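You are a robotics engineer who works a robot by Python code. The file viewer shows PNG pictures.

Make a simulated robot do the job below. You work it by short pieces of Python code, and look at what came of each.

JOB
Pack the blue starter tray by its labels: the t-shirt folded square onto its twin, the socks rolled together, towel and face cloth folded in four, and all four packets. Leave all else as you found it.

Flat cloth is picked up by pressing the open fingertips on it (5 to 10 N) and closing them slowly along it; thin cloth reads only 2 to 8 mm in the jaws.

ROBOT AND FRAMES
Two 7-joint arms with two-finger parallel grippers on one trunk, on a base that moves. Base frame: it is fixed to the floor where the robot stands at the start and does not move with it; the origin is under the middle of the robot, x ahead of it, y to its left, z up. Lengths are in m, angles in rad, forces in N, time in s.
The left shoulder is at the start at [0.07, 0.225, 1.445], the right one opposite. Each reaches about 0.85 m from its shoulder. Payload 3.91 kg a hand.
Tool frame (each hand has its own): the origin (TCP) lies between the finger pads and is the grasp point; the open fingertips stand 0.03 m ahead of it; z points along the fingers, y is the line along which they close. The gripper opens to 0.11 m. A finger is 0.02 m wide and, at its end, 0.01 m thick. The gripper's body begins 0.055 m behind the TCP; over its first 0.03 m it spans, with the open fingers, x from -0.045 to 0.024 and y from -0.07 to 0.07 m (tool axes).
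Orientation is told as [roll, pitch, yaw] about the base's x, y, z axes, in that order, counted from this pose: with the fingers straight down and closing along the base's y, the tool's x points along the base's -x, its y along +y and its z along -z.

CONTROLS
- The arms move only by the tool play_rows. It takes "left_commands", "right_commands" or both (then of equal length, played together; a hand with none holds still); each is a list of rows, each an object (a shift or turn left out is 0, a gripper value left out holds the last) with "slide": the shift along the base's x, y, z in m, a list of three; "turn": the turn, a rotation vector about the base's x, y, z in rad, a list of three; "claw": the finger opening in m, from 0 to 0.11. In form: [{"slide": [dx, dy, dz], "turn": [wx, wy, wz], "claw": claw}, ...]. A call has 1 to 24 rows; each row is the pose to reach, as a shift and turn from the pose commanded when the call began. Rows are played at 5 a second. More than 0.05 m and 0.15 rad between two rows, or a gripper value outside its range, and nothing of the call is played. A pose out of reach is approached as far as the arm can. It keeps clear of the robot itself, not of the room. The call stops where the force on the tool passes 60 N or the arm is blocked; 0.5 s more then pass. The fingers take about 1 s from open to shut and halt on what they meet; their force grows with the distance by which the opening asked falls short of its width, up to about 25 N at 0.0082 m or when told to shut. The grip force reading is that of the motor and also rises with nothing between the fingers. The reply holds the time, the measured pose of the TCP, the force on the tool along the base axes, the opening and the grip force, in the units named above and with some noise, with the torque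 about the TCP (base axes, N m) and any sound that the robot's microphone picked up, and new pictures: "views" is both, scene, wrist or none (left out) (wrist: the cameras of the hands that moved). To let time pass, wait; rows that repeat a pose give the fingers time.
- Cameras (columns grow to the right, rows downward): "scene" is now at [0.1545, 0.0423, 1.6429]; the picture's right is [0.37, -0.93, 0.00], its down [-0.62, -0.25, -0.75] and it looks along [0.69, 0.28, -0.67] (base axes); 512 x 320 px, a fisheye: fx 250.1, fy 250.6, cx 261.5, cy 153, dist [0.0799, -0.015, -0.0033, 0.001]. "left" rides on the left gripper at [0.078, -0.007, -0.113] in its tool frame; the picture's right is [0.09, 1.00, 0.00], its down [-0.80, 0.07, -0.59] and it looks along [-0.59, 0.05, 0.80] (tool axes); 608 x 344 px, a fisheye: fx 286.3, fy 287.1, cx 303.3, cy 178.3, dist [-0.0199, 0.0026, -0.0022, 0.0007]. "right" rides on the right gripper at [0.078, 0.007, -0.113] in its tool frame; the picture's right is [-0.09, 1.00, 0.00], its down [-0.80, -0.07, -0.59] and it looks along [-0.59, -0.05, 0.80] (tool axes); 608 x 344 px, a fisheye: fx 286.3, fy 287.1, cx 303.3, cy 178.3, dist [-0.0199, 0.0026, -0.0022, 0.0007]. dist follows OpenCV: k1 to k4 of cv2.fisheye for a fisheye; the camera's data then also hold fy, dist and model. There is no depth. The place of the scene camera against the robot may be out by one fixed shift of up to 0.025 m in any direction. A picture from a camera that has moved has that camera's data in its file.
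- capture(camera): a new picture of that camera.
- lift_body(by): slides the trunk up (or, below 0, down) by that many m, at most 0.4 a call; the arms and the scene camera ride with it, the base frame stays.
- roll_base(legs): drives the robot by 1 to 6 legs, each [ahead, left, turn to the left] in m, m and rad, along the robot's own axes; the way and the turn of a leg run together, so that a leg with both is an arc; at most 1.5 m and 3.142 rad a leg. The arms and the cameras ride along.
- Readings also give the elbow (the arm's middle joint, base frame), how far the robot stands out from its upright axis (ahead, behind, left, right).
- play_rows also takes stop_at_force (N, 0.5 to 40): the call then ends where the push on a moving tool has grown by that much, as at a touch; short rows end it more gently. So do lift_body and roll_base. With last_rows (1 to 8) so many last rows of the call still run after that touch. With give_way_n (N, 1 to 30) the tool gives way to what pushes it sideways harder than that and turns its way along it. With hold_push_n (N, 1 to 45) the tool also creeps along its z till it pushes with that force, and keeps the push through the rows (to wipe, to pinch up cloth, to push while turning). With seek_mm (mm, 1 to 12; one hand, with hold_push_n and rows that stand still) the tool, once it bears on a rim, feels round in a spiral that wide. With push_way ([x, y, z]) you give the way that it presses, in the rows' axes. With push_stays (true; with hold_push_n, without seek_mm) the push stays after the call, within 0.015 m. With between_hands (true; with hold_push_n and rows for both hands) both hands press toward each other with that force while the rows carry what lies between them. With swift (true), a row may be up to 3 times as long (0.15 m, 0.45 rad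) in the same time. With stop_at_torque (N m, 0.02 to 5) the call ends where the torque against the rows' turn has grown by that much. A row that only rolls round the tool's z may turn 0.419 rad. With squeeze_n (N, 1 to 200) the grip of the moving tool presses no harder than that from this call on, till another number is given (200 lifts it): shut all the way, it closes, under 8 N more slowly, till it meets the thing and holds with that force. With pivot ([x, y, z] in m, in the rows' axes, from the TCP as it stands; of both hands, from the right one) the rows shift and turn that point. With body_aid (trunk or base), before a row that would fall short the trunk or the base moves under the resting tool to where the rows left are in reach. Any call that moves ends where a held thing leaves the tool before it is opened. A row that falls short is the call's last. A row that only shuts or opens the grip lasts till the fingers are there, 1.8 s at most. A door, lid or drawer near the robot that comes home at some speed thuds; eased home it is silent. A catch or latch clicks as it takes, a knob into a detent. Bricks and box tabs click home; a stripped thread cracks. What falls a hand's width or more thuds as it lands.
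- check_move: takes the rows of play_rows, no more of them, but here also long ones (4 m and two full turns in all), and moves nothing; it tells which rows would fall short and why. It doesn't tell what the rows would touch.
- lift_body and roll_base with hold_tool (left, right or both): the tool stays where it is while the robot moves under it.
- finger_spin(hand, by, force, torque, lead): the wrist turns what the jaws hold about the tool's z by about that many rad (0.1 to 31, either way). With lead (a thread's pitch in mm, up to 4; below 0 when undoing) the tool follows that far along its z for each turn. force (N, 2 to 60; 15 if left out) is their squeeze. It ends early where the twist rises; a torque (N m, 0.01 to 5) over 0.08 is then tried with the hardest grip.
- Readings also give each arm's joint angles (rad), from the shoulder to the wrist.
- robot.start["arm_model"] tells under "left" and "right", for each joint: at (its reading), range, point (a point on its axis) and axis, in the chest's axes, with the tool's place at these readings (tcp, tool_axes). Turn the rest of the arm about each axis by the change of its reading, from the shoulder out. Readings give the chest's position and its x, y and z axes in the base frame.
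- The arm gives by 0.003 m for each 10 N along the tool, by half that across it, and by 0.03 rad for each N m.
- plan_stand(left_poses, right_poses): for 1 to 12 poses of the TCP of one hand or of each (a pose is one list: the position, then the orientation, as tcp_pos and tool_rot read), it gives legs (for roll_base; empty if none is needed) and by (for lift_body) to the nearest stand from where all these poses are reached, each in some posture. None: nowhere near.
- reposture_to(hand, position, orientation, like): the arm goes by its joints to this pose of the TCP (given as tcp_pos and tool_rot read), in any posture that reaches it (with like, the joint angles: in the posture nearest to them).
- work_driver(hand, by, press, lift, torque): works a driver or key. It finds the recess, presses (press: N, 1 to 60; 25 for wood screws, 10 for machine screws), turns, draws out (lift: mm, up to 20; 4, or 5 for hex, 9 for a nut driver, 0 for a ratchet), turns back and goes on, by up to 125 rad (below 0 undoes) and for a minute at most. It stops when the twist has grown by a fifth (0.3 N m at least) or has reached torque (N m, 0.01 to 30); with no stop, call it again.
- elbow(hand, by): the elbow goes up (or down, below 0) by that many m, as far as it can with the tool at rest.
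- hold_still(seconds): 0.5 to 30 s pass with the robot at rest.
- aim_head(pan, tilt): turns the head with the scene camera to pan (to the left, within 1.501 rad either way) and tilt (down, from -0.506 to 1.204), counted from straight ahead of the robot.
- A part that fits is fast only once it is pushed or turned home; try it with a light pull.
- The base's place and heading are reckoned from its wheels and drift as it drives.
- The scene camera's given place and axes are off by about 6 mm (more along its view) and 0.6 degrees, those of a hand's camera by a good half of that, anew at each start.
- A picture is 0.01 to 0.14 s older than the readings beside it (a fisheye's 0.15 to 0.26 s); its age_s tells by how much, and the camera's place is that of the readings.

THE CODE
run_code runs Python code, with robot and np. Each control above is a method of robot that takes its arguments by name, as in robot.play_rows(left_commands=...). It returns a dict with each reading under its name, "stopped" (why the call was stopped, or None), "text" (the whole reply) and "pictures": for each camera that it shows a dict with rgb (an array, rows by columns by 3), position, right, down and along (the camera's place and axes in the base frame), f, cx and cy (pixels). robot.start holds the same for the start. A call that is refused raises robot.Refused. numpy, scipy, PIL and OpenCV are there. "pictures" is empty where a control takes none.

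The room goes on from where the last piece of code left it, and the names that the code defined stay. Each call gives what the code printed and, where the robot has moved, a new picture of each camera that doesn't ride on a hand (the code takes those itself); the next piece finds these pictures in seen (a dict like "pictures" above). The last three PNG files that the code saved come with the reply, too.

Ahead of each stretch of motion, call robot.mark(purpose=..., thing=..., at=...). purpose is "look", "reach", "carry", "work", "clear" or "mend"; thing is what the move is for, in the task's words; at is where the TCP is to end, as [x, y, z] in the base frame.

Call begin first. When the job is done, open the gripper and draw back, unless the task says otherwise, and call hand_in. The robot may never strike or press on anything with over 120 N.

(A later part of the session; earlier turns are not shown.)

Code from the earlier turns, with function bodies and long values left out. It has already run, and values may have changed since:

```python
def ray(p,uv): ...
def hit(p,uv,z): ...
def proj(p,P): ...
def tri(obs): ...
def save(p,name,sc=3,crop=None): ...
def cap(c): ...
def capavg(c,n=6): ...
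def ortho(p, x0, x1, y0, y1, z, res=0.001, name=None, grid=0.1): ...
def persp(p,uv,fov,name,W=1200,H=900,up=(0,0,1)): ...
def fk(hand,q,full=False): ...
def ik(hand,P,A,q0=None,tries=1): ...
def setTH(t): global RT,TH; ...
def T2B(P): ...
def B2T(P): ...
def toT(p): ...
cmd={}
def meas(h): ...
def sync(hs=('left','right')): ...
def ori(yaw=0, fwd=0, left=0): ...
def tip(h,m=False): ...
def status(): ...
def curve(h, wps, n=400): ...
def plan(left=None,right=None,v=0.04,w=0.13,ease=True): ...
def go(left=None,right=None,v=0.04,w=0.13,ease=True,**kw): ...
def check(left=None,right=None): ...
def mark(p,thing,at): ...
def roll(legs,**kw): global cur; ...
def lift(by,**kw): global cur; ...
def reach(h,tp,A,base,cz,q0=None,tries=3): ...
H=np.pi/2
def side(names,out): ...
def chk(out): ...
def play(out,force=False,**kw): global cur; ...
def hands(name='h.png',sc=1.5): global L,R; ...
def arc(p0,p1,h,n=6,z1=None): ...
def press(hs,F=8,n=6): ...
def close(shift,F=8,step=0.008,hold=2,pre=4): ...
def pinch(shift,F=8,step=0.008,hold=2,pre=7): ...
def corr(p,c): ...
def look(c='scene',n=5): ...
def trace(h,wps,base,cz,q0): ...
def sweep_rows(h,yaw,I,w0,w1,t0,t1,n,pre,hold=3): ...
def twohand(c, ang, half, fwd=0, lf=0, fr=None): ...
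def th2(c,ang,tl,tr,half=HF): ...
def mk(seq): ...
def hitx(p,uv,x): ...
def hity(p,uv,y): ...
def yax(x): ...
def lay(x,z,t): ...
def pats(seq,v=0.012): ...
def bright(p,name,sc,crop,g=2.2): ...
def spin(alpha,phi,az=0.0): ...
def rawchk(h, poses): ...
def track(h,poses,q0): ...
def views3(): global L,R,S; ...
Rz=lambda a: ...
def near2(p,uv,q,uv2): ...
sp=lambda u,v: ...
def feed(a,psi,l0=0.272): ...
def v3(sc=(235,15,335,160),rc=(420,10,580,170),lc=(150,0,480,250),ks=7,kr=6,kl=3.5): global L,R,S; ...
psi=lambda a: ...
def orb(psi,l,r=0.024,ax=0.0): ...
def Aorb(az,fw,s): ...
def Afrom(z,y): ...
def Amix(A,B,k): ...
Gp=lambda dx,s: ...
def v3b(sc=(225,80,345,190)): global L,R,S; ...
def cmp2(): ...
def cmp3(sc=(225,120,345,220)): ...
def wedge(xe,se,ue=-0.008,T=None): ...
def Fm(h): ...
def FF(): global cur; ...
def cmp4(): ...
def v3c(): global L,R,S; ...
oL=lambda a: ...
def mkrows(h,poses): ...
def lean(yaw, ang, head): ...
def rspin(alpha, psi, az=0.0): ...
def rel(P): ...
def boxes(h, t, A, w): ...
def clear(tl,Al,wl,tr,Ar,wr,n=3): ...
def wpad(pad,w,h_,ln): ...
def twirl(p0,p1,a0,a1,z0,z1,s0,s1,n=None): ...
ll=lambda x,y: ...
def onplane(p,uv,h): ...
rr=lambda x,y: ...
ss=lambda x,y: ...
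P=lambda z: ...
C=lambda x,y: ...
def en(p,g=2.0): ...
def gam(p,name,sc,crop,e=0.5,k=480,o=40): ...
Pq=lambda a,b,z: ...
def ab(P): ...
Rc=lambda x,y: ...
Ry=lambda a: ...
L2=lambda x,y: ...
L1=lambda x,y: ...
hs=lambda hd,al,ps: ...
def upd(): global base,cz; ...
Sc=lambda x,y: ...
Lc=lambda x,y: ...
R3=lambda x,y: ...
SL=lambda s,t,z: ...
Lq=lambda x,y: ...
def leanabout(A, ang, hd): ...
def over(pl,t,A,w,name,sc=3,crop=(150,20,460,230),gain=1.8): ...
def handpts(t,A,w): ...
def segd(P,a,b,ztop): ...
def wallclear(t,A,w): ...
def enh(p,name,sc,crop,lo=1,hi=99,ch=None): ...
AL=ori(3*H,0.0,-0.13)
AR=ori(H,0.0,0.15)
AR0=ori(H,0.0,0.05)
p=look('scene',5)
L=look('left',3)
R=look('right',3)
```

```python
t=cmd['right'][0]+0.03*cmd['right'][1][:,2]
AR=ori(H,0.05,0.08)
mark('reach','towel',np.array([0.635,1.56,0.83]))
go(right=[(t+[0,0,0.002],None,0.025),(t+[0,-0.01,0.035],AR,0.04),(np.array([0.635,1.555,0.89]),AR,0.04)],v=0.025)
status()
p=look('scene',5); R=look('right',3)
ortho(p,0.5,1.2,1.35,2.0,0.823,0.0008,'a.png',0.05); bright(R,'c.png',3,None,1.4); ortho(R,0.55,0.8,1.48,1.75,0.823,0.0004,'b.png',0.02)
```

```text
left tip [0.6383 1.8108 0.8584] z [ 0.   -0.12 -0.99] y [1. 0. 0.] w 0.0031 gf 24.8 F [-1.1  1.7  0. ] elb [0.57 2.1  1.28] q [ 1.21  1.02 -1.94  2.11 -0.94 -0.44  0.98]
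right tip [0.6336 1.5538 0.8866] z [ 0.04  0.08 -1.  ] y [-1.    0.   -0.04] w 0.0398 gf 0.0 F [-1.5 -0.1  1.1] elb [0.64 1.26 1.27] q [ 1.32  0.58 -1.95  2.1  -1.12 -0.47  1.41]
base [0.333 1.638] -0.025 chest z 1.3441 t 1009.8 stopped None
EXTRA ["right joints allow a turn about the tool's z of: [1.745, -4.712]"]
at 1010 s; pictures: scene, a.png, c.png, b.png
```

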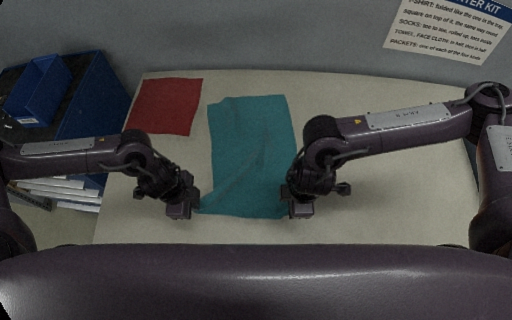

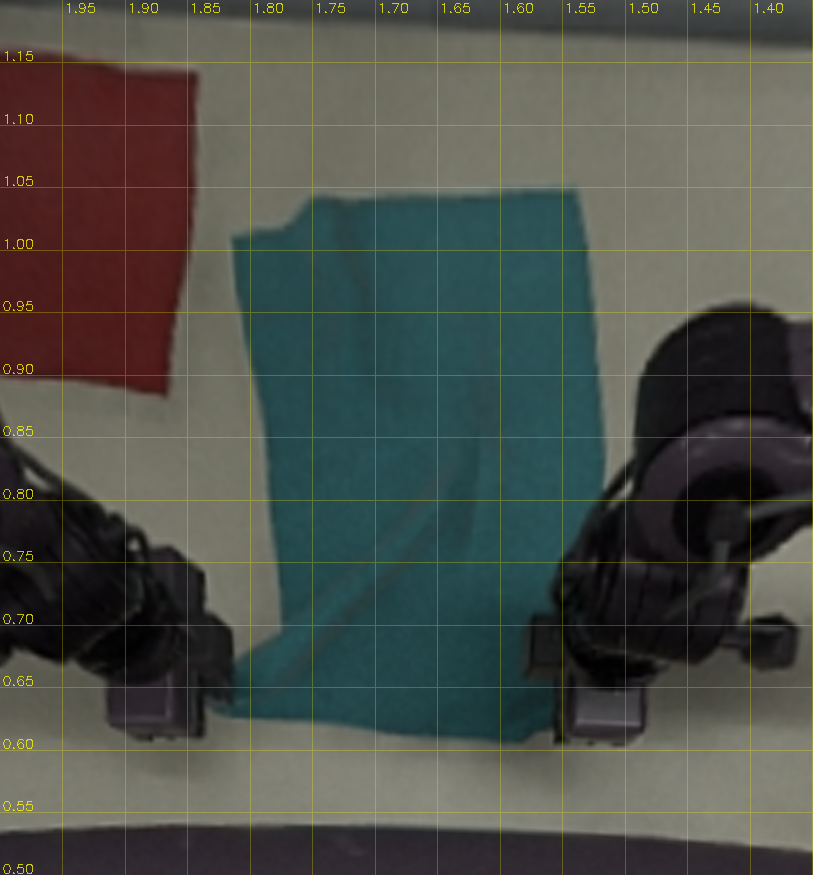

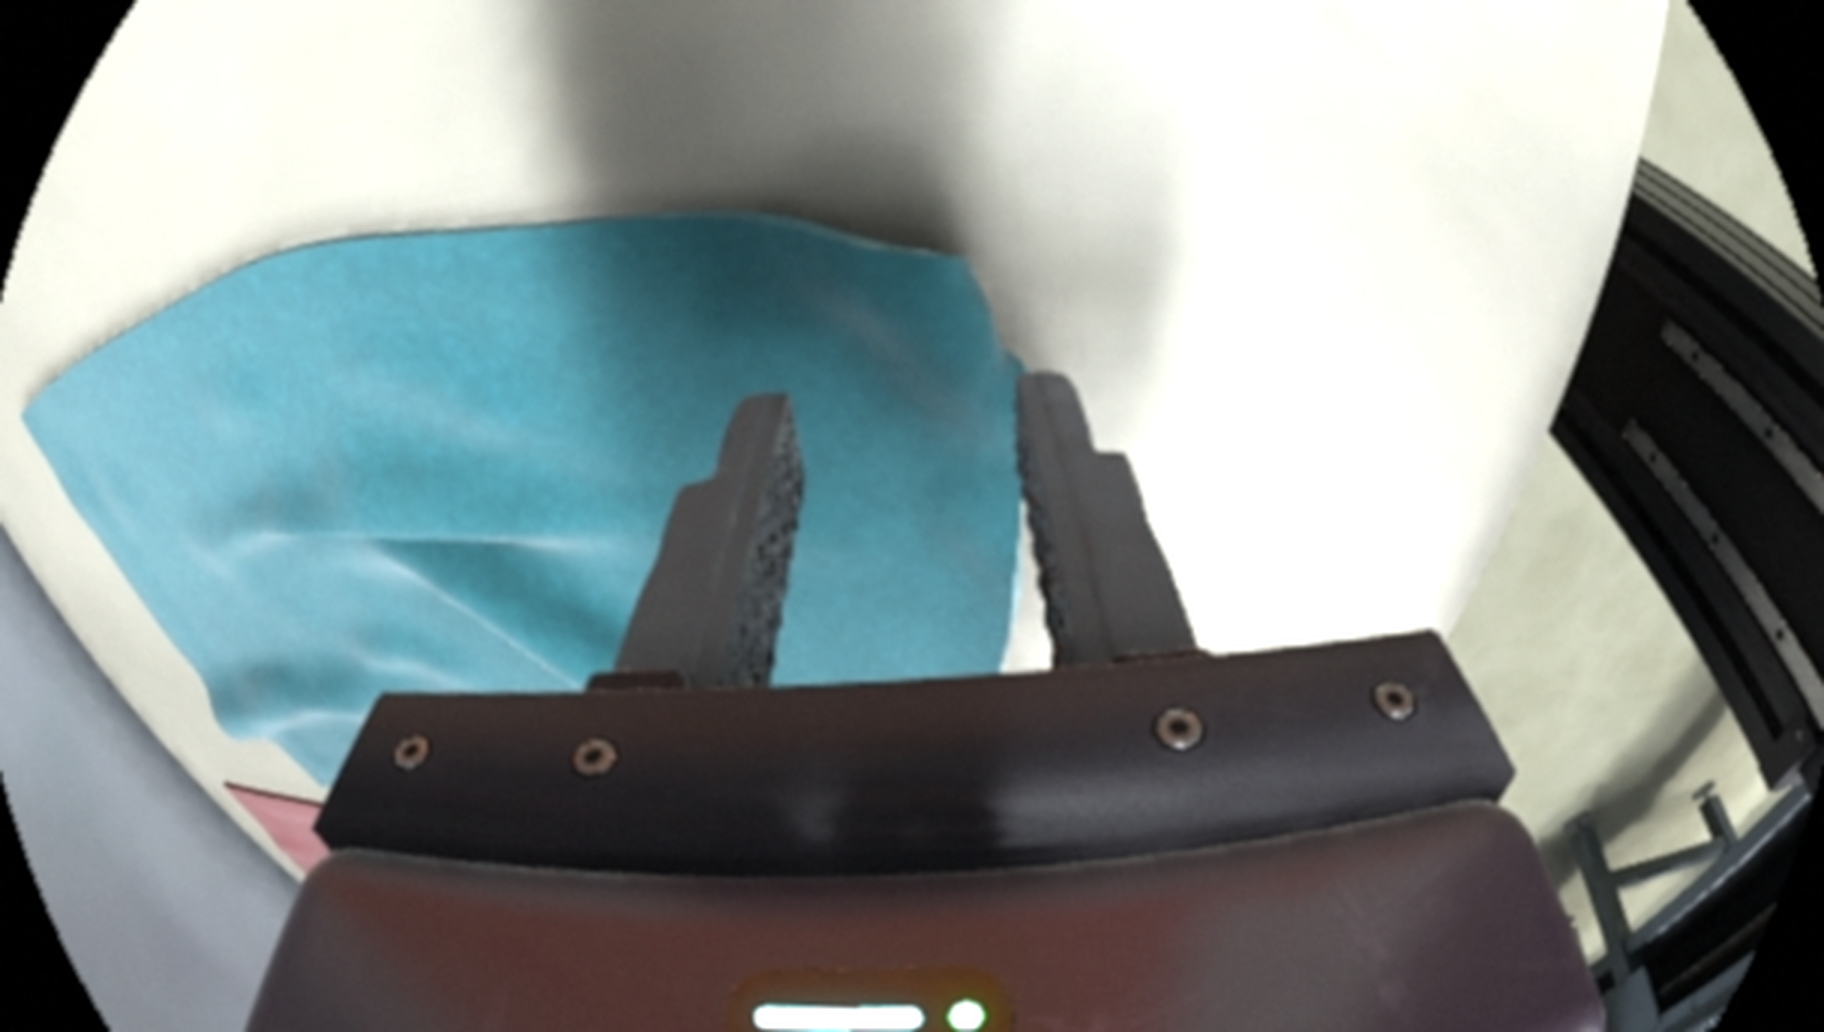

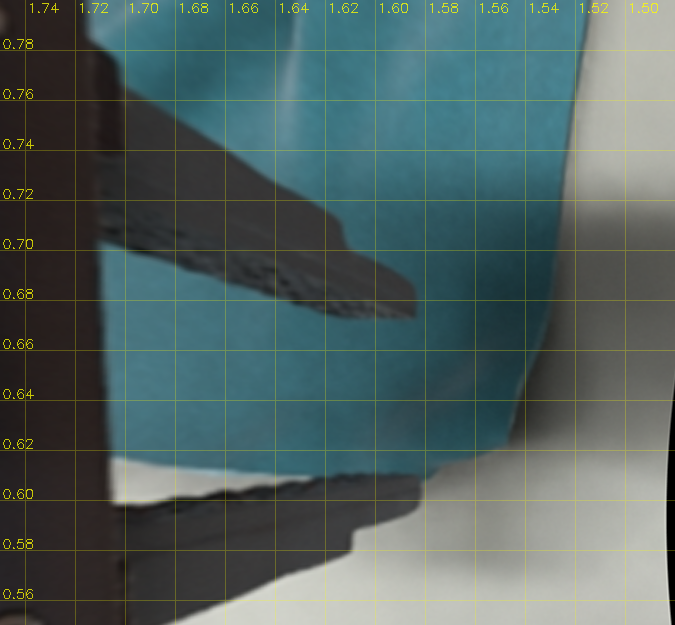

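```python
TD=np.array([0.628,1.562,0.83])
go(right=[(TD+[0,0,0.022],AR,0.044)],v=0.02)
R=look('right',4)
enh(R,'a.png',8,(230,20,400,170)); bright(R,'b.png',8,(230,20,400,170),1.8)
```

```text
at 1011 s; pictures: scene, a.png, b.png
```

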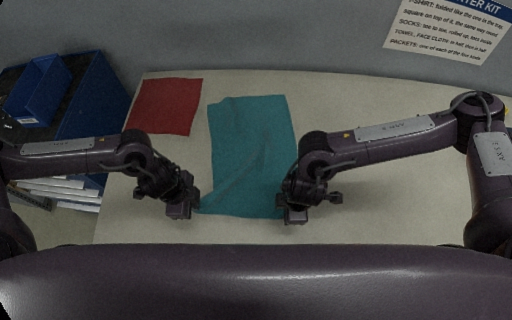

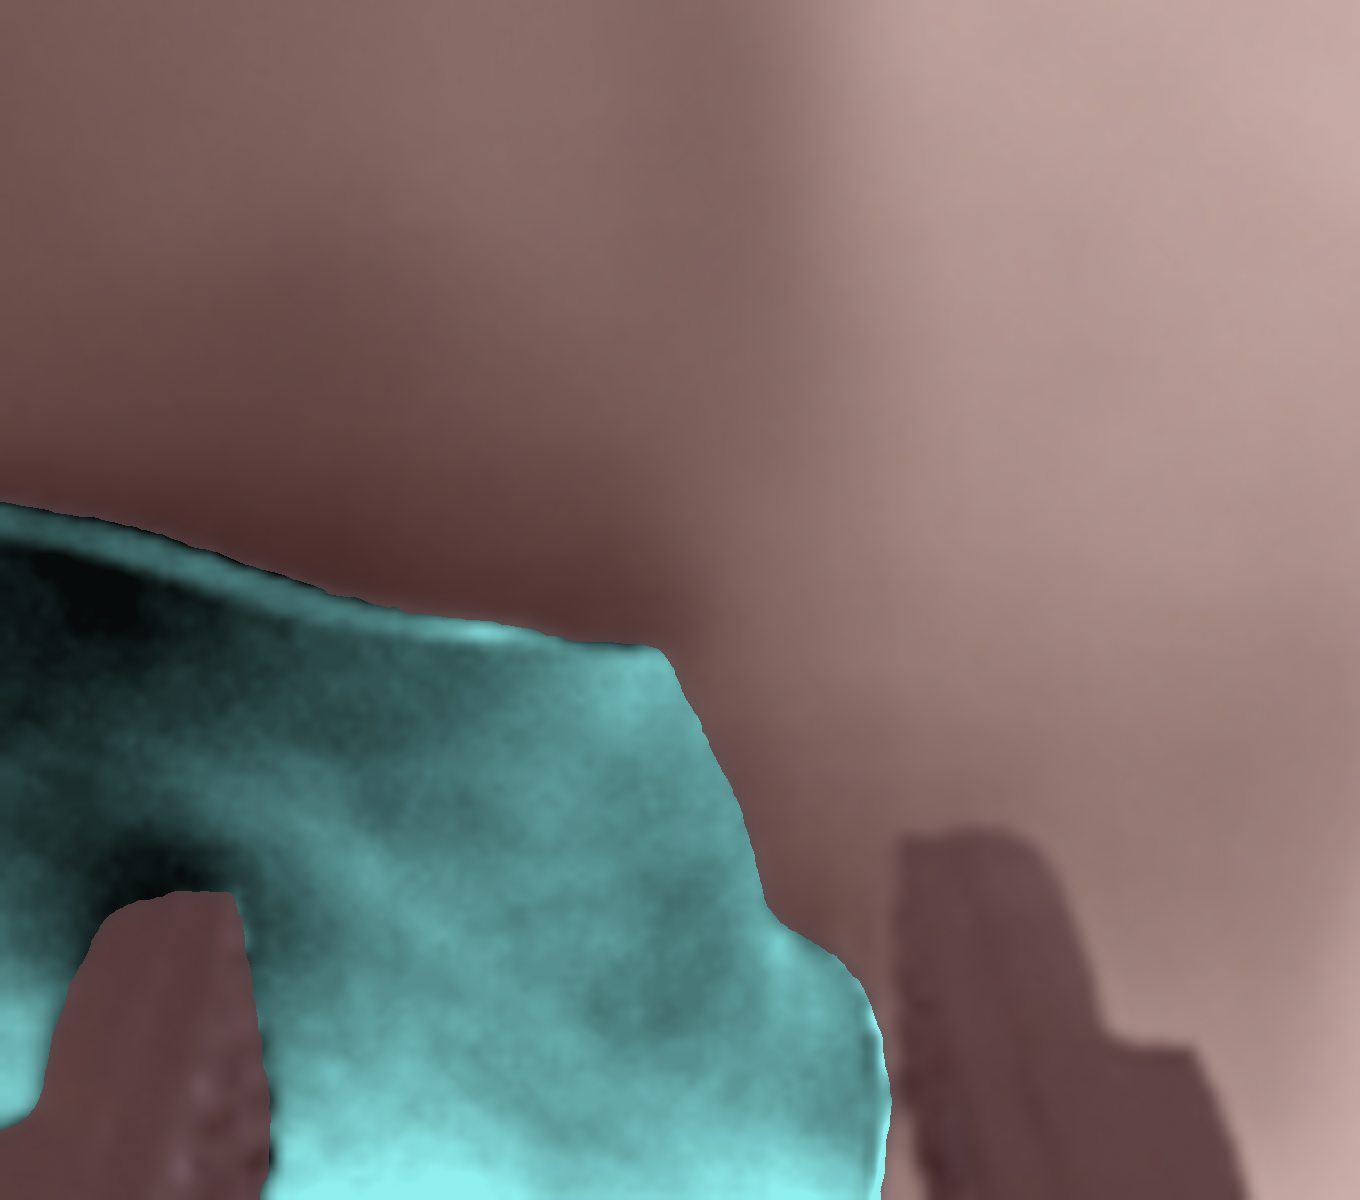

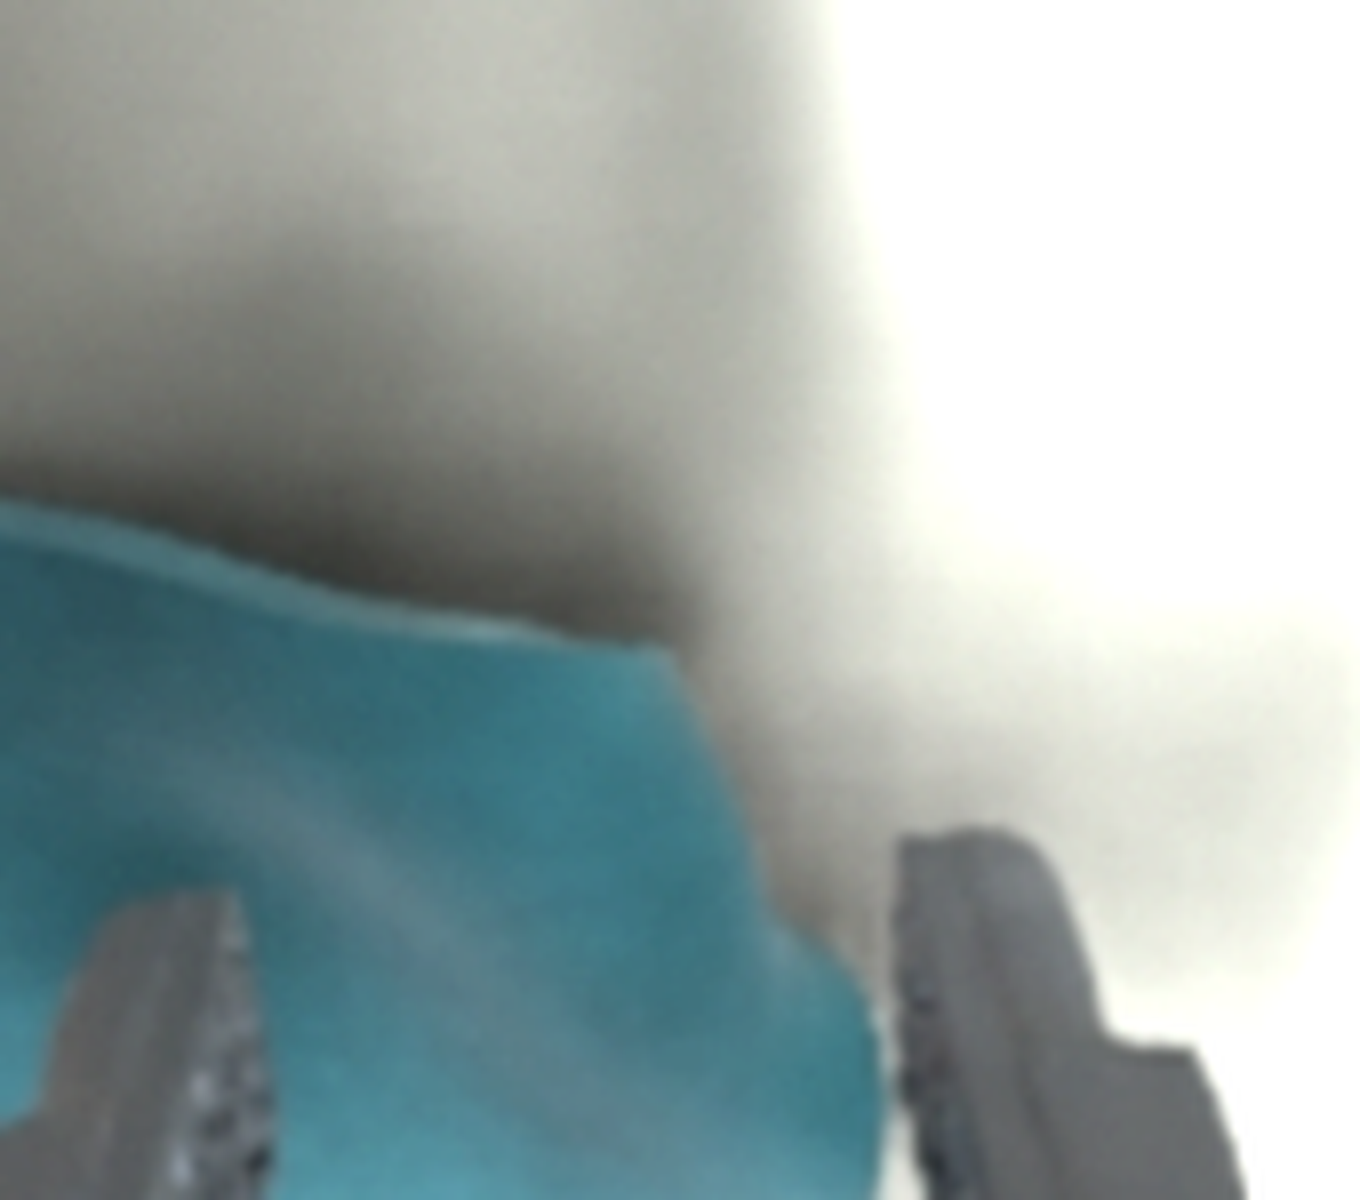

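```python
TD=np.array([0.620,1.581,0.829]); AR=ori(H,0.08,0.05)
go(right=[(TD+[0,0,0.02],AR,0.04),(TD,AR,0.04)],v=0.015)
mark('work','towel',TD)
r=pinch({'right':np.array([0.006,0,0])},F=6,pre=5)
status()
R=look('right',3)
bright(R,'c.png',4,(170,0,450,230),1.6)
```

```text
left tip [0.6381 1.8111 0.8584] z [ 0.   -0.12 -0.99] y [1. 0. 0.] w 0.0031 gf 24.7 F [0.2 1.4 0.3] elb [0.57 2.1  1.28] q [ 1.21  1.01 -1.94  2.11 -0.94 -0.44  0.97]
right tip [0.6246 1.5802 0.8227] z [ 0.08  0.05 -1.  ] y [-1.    0.01 -0.08] w 0.0059 gf 16.8 F [-1.1 -2.1  8.1] elb [0.65 1.3  1.23] q [ 1.18  0.42 -2.02  1.91 -1.02 -0.6   1.38]
base [0.333 1.638] -0.025 chest z 1.3443 t 1015.1 stopped None
EXTRA ["right joints allow a turn about the tool's z of: [5.236, -4.712]"]
at 1015 s; pictures: scene, c.png
```

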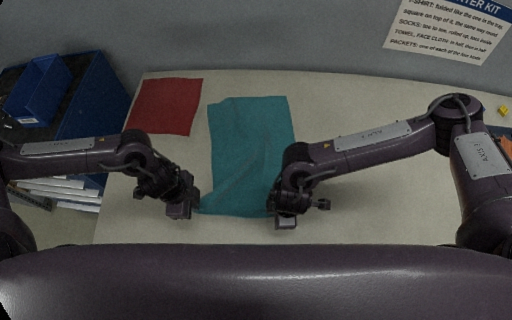

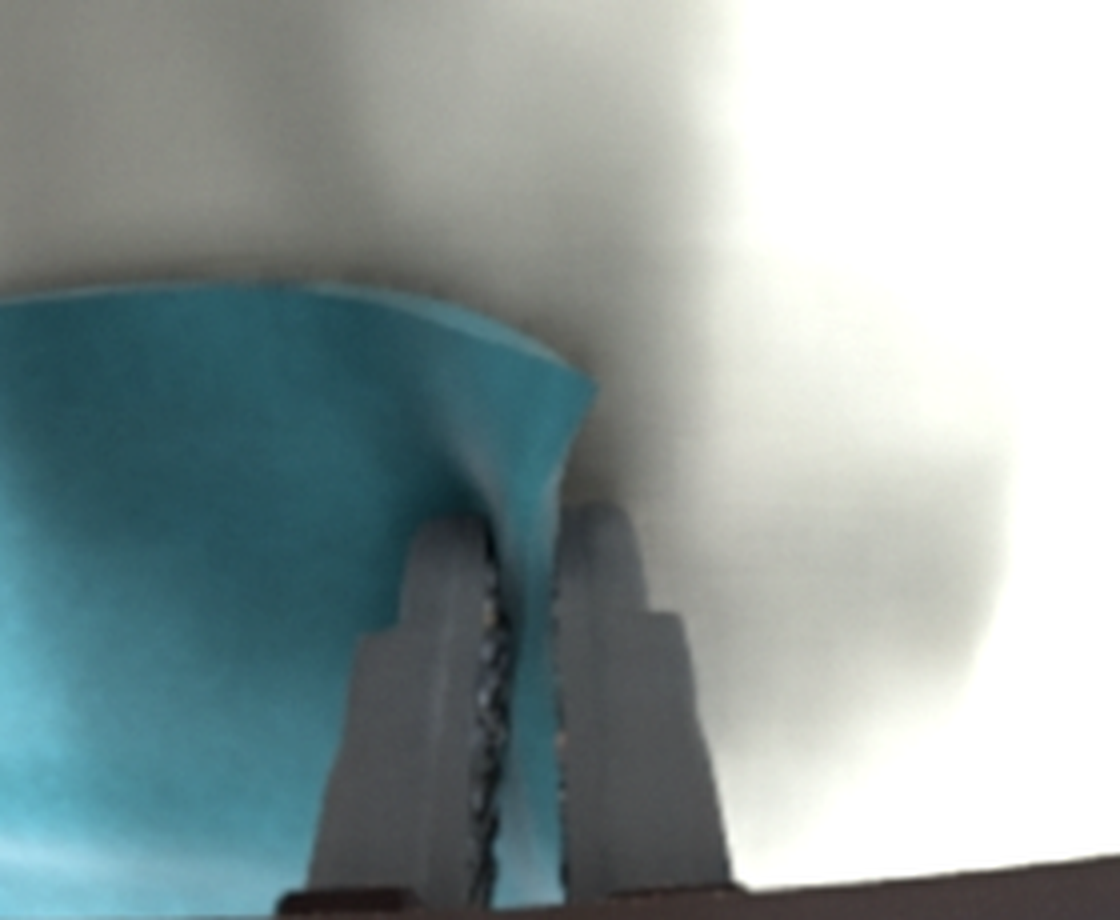

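```python
sync()
tl=tip('left'); tr=tip('right')
AL=ori(3*H,0.0,-0.08); AR=ori(H,0.0,0.05)
mark('work','towel',np.array([0.60,1.80,1.06]))
pl=plan(left=[(np.array([0.60,1.809,0.875]),AL,None),(np.array([0.57,1.805,0.94]),AL,None),(np.array([0.585,1.80,1.05]),AL,None)],
   right=[(np.array([0.605,1.578,0.86]),AR,None),(np.array([0.578,1.573,0.94]),AR,None),(np.array([0.592,1.568,1.05]),AR,None)],v=0.028)
print(chk(pl))
play(pl); status()
p=look('scene',5); L=look('left',3); R=look('right',3)
ortho(p,0.5,1.2,1.35,2.0,0.823,0.0008,'a.png',0.05); save(L,'b.png',2); save(R,'c.png',2)
```

```text
left hand would fall short: row 7, 8, 9, 10 (row 7: joint 4 at its end (1 is at the shoulder); short by 0.022 m and 0.0 rad; the last pose is in reach with the trunk moved by 0.1 m; with body_aid the robot looks for a place from which the rows are in reach)
Traceback (most recent call last):
  File "code340", line 8, in <module>
    play(pl); status()
    ~~~~^^^^
  File "code15", line 14, in play
    if 'every row is in reach' not in t: raise RuntimeError(t)
                                         ^^^^^^^^^^^^^^^^^^^^^
RuntimeError: left hand would fall short: row 7, 8, 9, 10 (row 7: joint 4 at its end (1 is at the shoulder); short by 0.022 m and 0.0 rad; the last pose is in reach with the trunk moved by 0.1 m; with body_aid the robot looks for a place from which the rows are in reach)
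at 1015 s; pictures: scene
```

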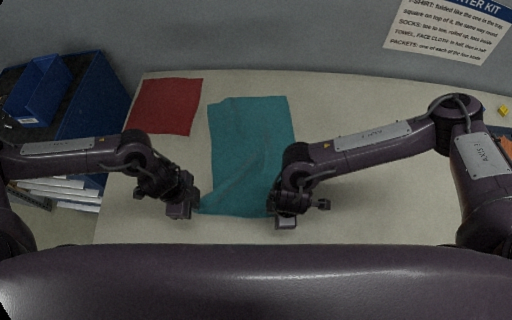

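```python
for xe,ze in ((0.61,1.0),(0.62,1.04),(0.635,1.07),(0.65,1.08)):
    pl=plan(left=[(np.array([0.60,1.809,0.875]),AL,None),(np.array([0.585,1.805,0.93]),AL,None),(np.array([xe-0.004,1.80,ze]),AL,None)],
       right=[(np.array([0.605,1.578,0.86]),AR,None),(np.array([0.592,1.573,0.93]),AR,None),(np.array([xe+0.004,1.568,ze]),AR,None)],v=0.028)
    print(xe,ze,chk(pl)[:150])
```

```text
0.61 1.0 every row is in reach
0.62 1.04 left hand would fall short: row 9, 10 (row 9: joint 4, 5 at its end (1 is at the shoulder); short by 0.029 m and 0.0 rad; the last pose is in reach wi
0.635 1.07 left hand would fall short: row 8, 9, 10, 11 (row 8: joint 4, 5 at its end (1 is at the shoulder); short by 0.009 m and 0.0 rad; another posture of th
0.65 1.08 left hand would fall short: row 8 (row 8: joint 4, 5 at its end (1 is at the shoulder); short by 0.01 m and 0.0 rad; another posture of the arm reache
at 1015 s; pictures: scene
```

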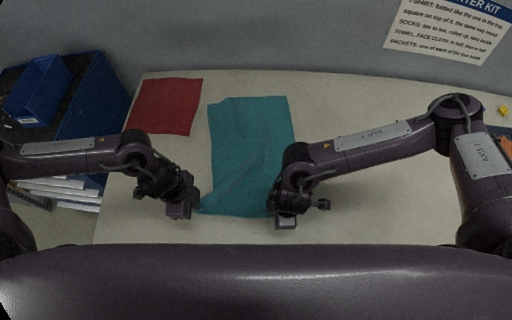

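```python
xe,ze=0.61,1.0
pl=plan(left=[(np.array([0.60,1.809,0.875]),AL,None),(np.array([0.585,1.805,0.93]),AL,None),(np.array([xe-0.004,1.80,ze]),AL,None)],
       right=[(np.array([0.605,1.578,0.86]),AR,None),(np.array([0.592,1.573,0.93]),AR,None),(np.array([xe+0.004,1.568,ze]),AR,None)],v=0.028)
mark('work','towel',np.array([0.606,1.80,1.0]))
play(pl); status()
p=look('scene',5); L=look('left',3); R=look('right',3)
ortho(p,0.5,1.2,1.35,2.0,0.823,0.0008,'a.png',0.05); save(L,'b.png',2); save(R,'c.png',2)
```

```text
left tip [0.6066 1.7986 1.0002] z [-0.   -0.08 -1.  ] y [ 1. -0.  0.] w 0.0031 gf 25.0 F [0.2 2.6 0. ] elb [0.58 2.1  1.34] q [ 1.61  1.03 -1.86  2.52 -1.32 -0.19  1.48]
right tip [0.6143 1.5675 0.9979] z [-0.    0.05 -1.  ] y [-1. -0.  0.] w 0.0051 gf 24.0 F [-0.8  0.3  0.3] elb [0.67 1.28 1.37] q [ 1.69  0.48 -1.88  2.32 -1.26 -0.11  1.78]
base [0.333 1.638] -0.025 chest z 1.3423 t 1017.6 stopped None
EXTRA ["left joints allow a turn about the tool's z of: [4.363, -1.571]", "right joints allow a turn about the tool's z of: [1.222, -4.887]"]
at 1018 s; pictures: scene, a.png, b.png, c.png
```

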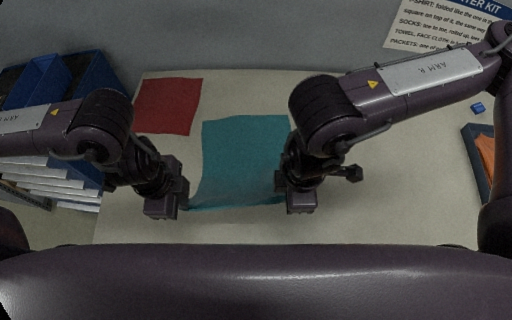

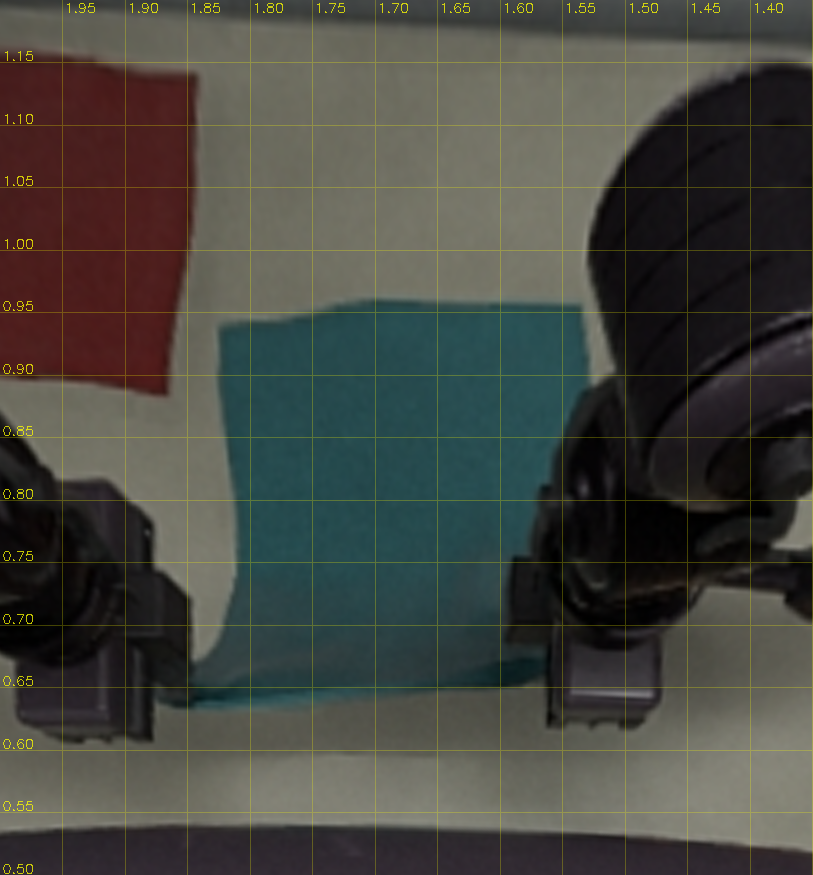

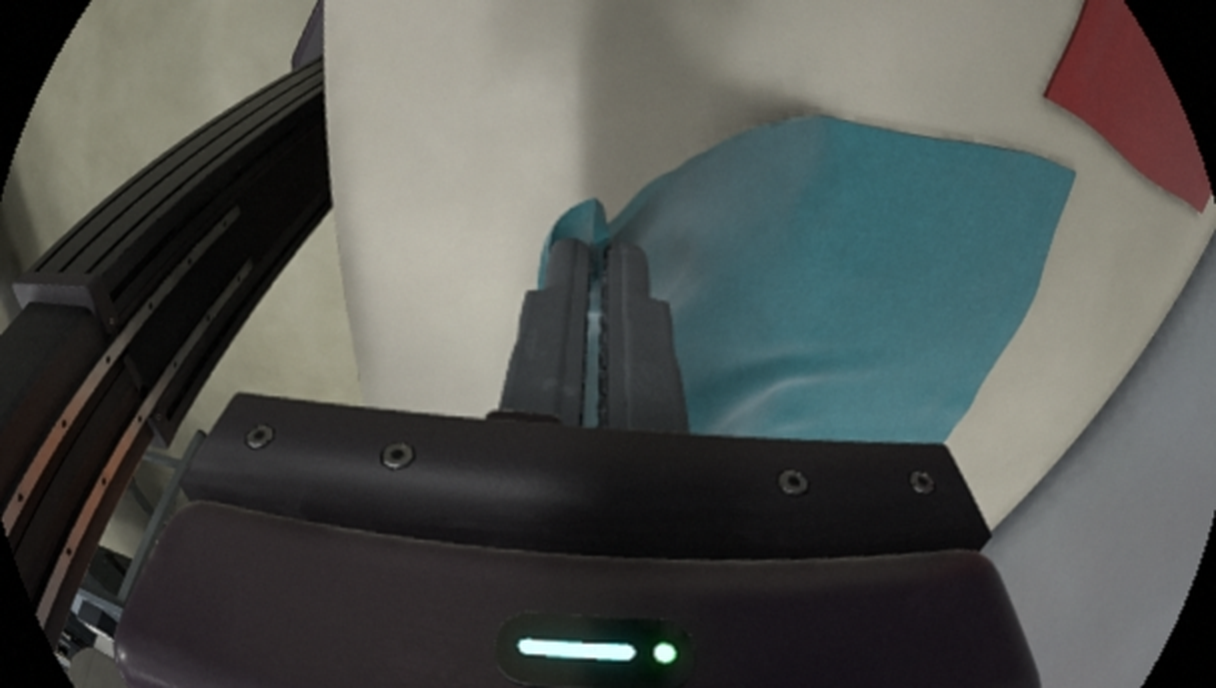

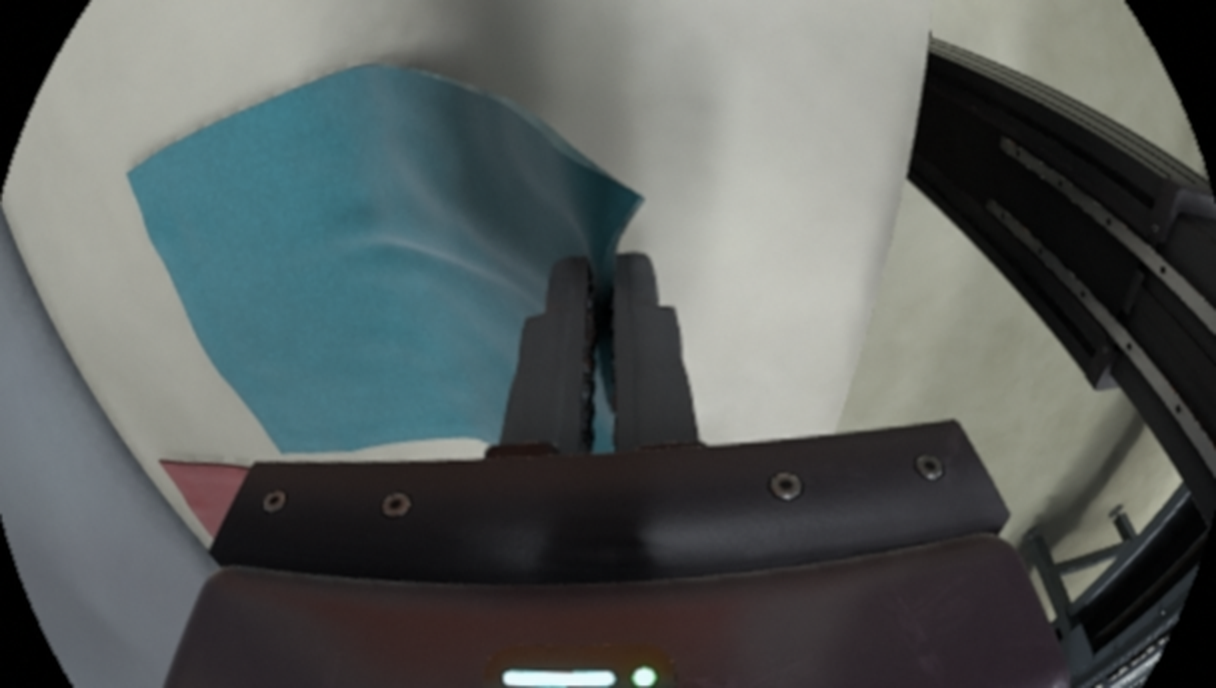

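```python
print('B',hit(L,(1075/2,172/2),0.823),'C',hit(R,(128/2,174/2),0.823))
print('table edge',hit(L,(325/2,100/2),0.82),hit(L,(355/2,370/2),0.82),hit(R,(925/2,60/2),0.82),hit(R,(845/2,400/2),0.82))
def foldplan(pitch,xl,xr,yl,yr,ze):
    Lw=[];Rw=[]
    for f,(x,z) in zip((0,0.2,0.6,1),((0.70,1.0),(0.78,0.972),(0.845,0.915),(0.895,ze))):
        s=(x-0.61)/(0.895-0.61)
        Lw.append((np.array([x+s*(xl-0.895),1.80+s*(yl-1.80),z]),ori(3*H,pitch*f,-0.08),None))
        Rw.append((np.array([x+s*(xr-0.895),1.568+s*(yr-1.568),z]),ori(H,pitch*f,0.05),None))
    return plan(left=Lw,right=Rw,v=0.025)
for pt in (0,-0.15,-0.25,-0.35):
    print(pt,chk(foldplan(pt,0.905,0.925,1.804,1.572,0.84))[:200])
```

```text
B [[0.9465 1.8259 0.823 ]] C [[0.9634 1.5341 0.823 ]]
table edge [[0.437  1.7995 0.82  ]] [[0.4212 1.578  0.82  ]] [[0.4208 1.5311 0.82  ]] [[0.4373 1.8027 0.82  ]]
0 every row is in reach
-0.15 right hand would fall short: row 16, 17 (row 16: joint 3 at its end (1 is at the shoulder); short by 0.008 m and 0.0 rad; another posture of the arm reaches the last pose; with body_aid the robot look
-0.25 right hand would fall short: row 15, 16, 17 (row 15: joint 3 at its end (1 is at the shoulder); short by 0.007 m and 0.0 rad; the last pose is in reach with the trunk moved by -0.05 m; with body_aid t
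-0.35 left hand would fall short: row 16, 17 (row 16: joint 3 at its end (1 is at the shoulder); short by 0.011 m and 0.017 rad; another posture of the arm reaches the last pose; with body_aid the robot loo
at 1018 s; pictures: scene
```

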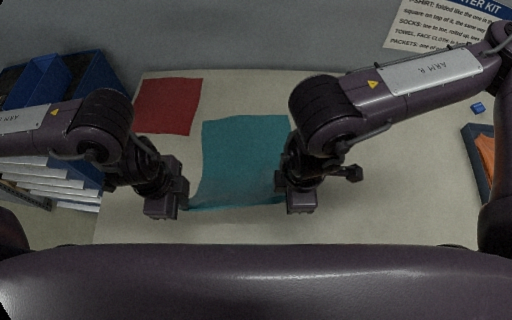

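```python
mark('work','towel',np.array([0.905,1.804,0.84]))
roll([[0.05,0,0]]); upd(); sync(); status()
L=look('left',3); R=look('right',3)
def teal(p):
    a=p['rgb'].astype(float); return (a[...,1]-a[...,0]>12)&(a[...,2]-a[...,0]>15)
ortho(L,0.7,1.05,1.65,1.95,0.823,0.0005,'a.png',0.02); ortho(R,0.7,1.05,1.42,1.72,0.823,0.0005,'b.png',0.02)
```

```text
left tip [0.6586 1.797  0.9991] z [-0.   -0.08 -1.  ] y [ 1. -0. -0.] w 0.0031 gf 24.7 F [-2.9 -0.   2.1] elb [0.63 2.1  1.34] q [ 1.61  1.03 -1.86  2.52 -1.32 -0.19  1.48]
right tip [0.6663 1.5662 0.9972] z [-0.    0.05 -1.  ] y [-1. -0.  0.] w 0.0051 gf 24.3 F [-1.4  0.1  0.3] elb [0.72 1.28 1.37] q [ 1.69  0.48 -1.88  2.32 -1.26 -0.11  1.78]
base [0.378 1.638] -0.022 chest z 1.3423 t 1020.0 stopped None
at 1021 s; pictures: scene, a.png, b.png
```

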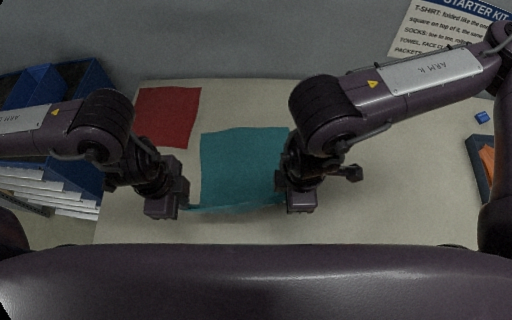

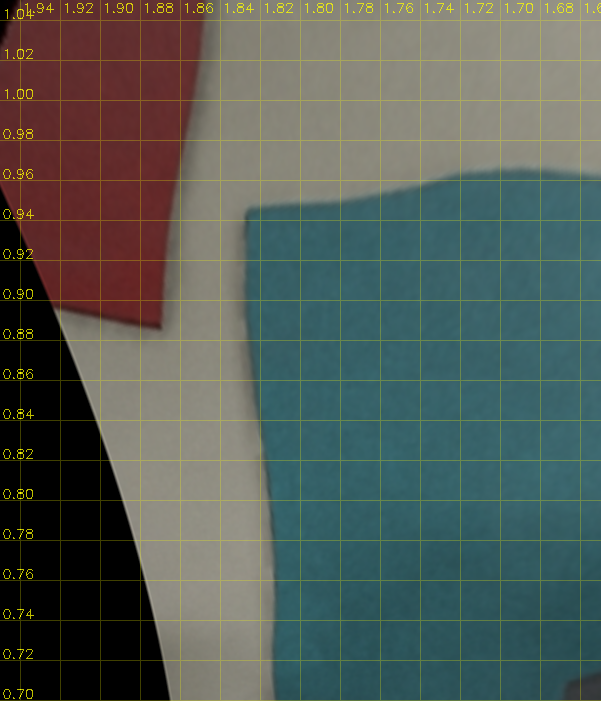

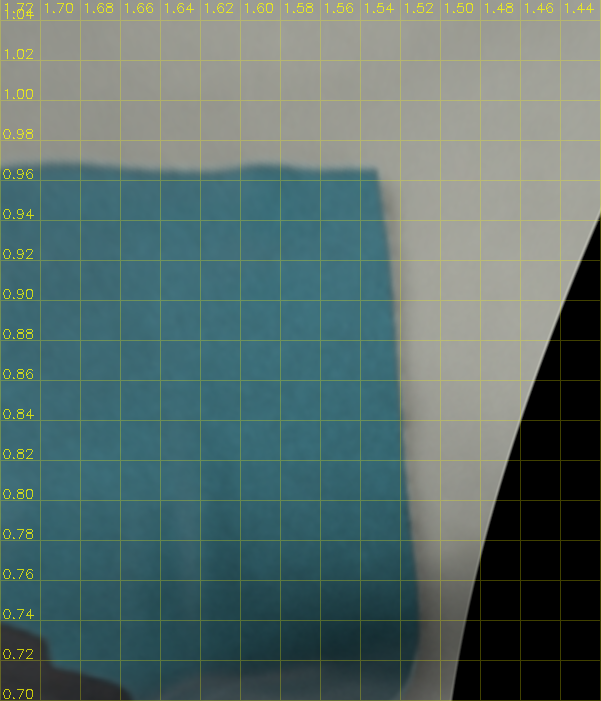

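```python
def foldplan(pitch,xl,xr,yl,yr,ze):
    Lw=[];Rw=[]
    for f,(x,z) in zip((0.1,0.4,0.8,1),((0.72,0.995),(0.79,0.965),(0.85,0.91),(0.895,ze))):
        s=(x-0.66)/(0.895-0.66)
        Lw.append((np.array([x-0.003*(1-s)+s*(xl-0.895),1.797+s*(yl-1.797),z]),ori(3*H+0.07*s,pitch*f,-0.08),None))
        Rw.append((np.array([x+0.004*(1-s)+s*(xr-0.895),1.566+s*(yr-1.566),z]),ori(H+0.07*s,pitch*f,0.05),None))
    return plan(left=Lw,right=Rw,v=0.025)
for pt in (-0.35,-0.3,-0.25,-0.2,-0.1):
    ok=chk(foldplan(pt,0.92,0.94,1.803,1.569,0.84)); print(pt,ok[:100])
    if 'every row' in ok: break
PT=pt
pl=foldplan(PT,0.90,0.918,1.802,1.568,0.846)
play(pl); status()
p=look('scene',5); L=look('left',3); R=look('right',3)
ortho(p,0.6,1.1,1.42,1.95,0.826,0.0006,'a.png',0.02); save(L,'b.png',2); save(R,'c.png',2)
```

```text
-0.35 right hand would fall short: row 14, 15 (row 14: joint 3 at its end (1 is at the shoulder); short by
-0.3 right hand would fall short: row 14, 15 (row 14: joint 3 at its end (1 is at the shoulder); short by
-0.25 right hand would fall short: row 15 (row 15: joint 3 at its end (1 is at the shoulder); short by 0.0
-0.2 every row is in reach
left tip [0.8983 1.8019 0.846 ] z [-0.19 -0.08 -0.98] y [ 0.98  0.06 -0.2 ] w 0.0031 gf 24.9 F [-2.1 -0.3  1.1] elb [0.74 1.96 1.28] q [ 1.38  0.41 -2.    1.08 -1.12  0.26  0.81]
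right tip [0.9178 1.5698 0.8454] z [-0.2   0.05 -0.98] y [-0.98 -0.08  0.19] w 0.0051 gf 23.4 F [-0.3  0.   0.7] elb [0.74 1.44 1.27] q [ 1.37 -0.06 -2.19  0.67 -1.11  0.49  0.76]
base [0.378 1.638] -0.022 chest z 1.3443 t 1023.9 stopped None
EXTRA ["left joints allow a turn about the tool's z of: [4.189, -2.443]", "right joints allow a turn about the tool's z of: [2.793, -4.014]"]
at 1024 s; pictures: scene, a.png, b.png, c.png
```

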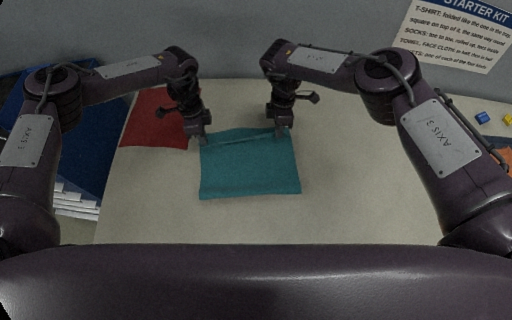

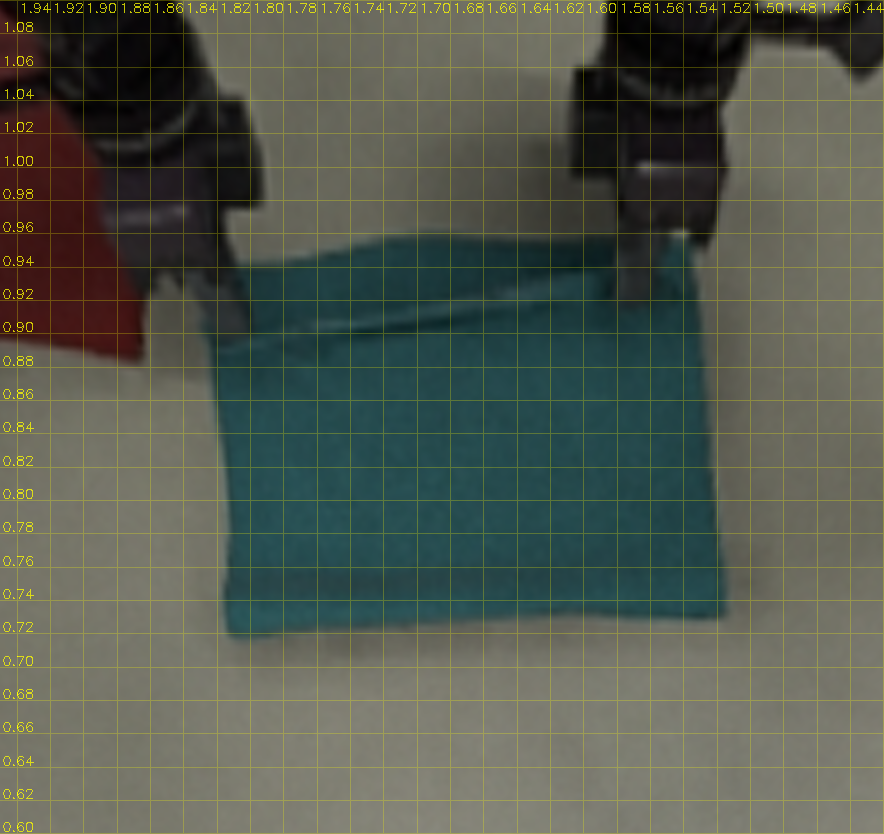

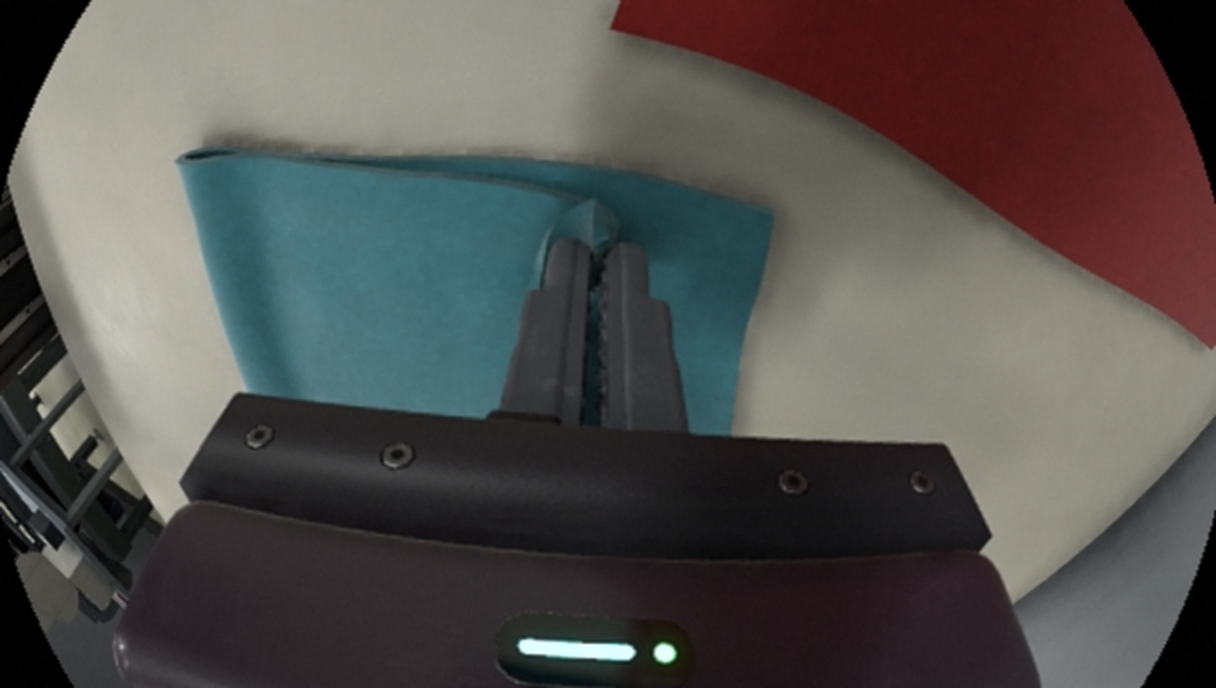

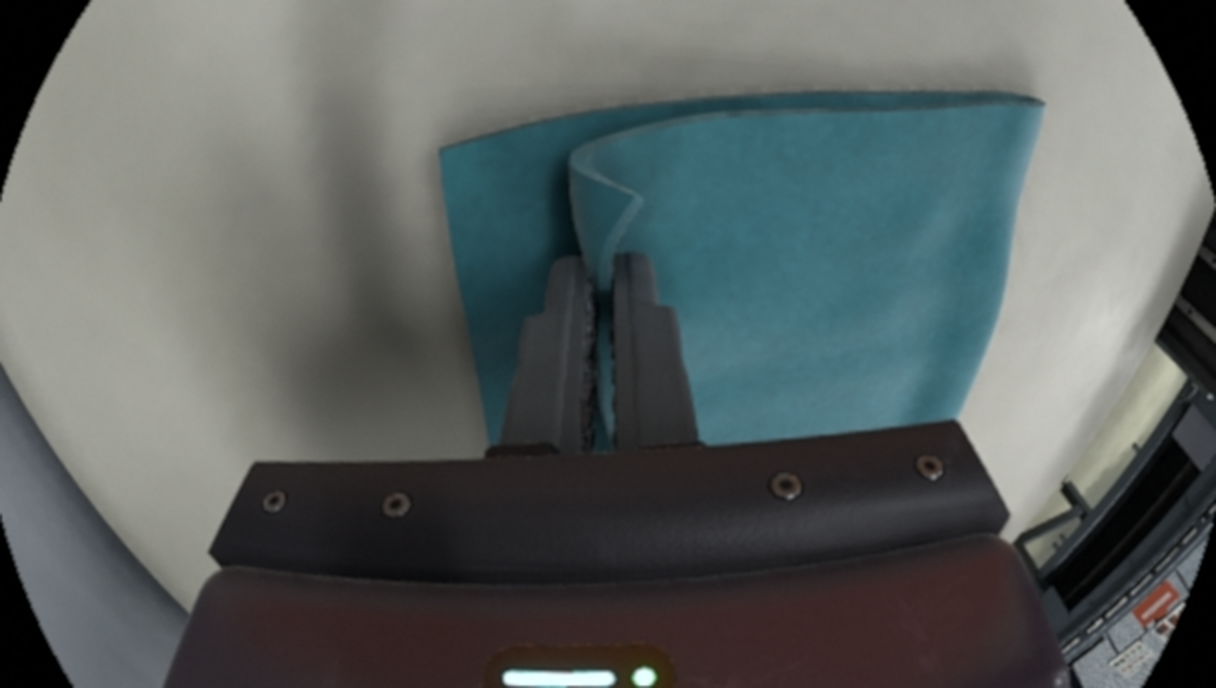

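```python
for nm,c,uv,z in [('Ltop',L,(420,171),0.828),('Ltop',L,(540,186),0.836),('Ltip',L,(596,200),0.846),('Lbot',L,(420,155),0.822),('Lbot',L,(580,163),0.822),('B',L,(773,212),0.822),('Lfold',L,(177,161),0.828),
                  ('Rtop',R,(850,109),0.828),('Rtop',R,(700,116),0.832),('Rbend',R,(572,158),0.845),('Rtip',R,(641,199),0.862),('Rbot',R,(850,92),0.822),('Rbot',R,(640,103),0.822),('C',R,(440,150),0.822),('Rfold',R,(1044,103),0.828)]:
    print(nm,hit(c,(uv[0]/2,uv[1]/2),z).round(4))
```

```text
Ltop [[0.8316 1.8159 0.828 ]]
Ltop [[0.8747 1.8222 0.836 ]]
Ltip [[0.893  1.8264 0.846 ]]
Lbot [[0.8284 1.8188 0.822 ]]
Lbot [[0.8826 1.826  0.822 ]]
B [[0.9425 1.8257 0.822 ]]
Lfold [[0.7039 1.8062 0.828 ]]
Rtop [[0.8348 1.524  0.828 ]]
Rtop [[0.888  1.5264 0.832 ]]
Rbend [[0.9263 1.5323 0.845 ]]
Rtip [[0.9128 1.5378 0.862 ]]
Rbot [[0.8314 1.5195 0.822 ]]
Rbot [[0.9029 1.5247 0.822 ]]
C [[0.961  1.5333 0.822 ]]
Rfold [[0.732  1.5102 0.828 ]]
at 1024 s; pictures: none, as the robot has not moved
```

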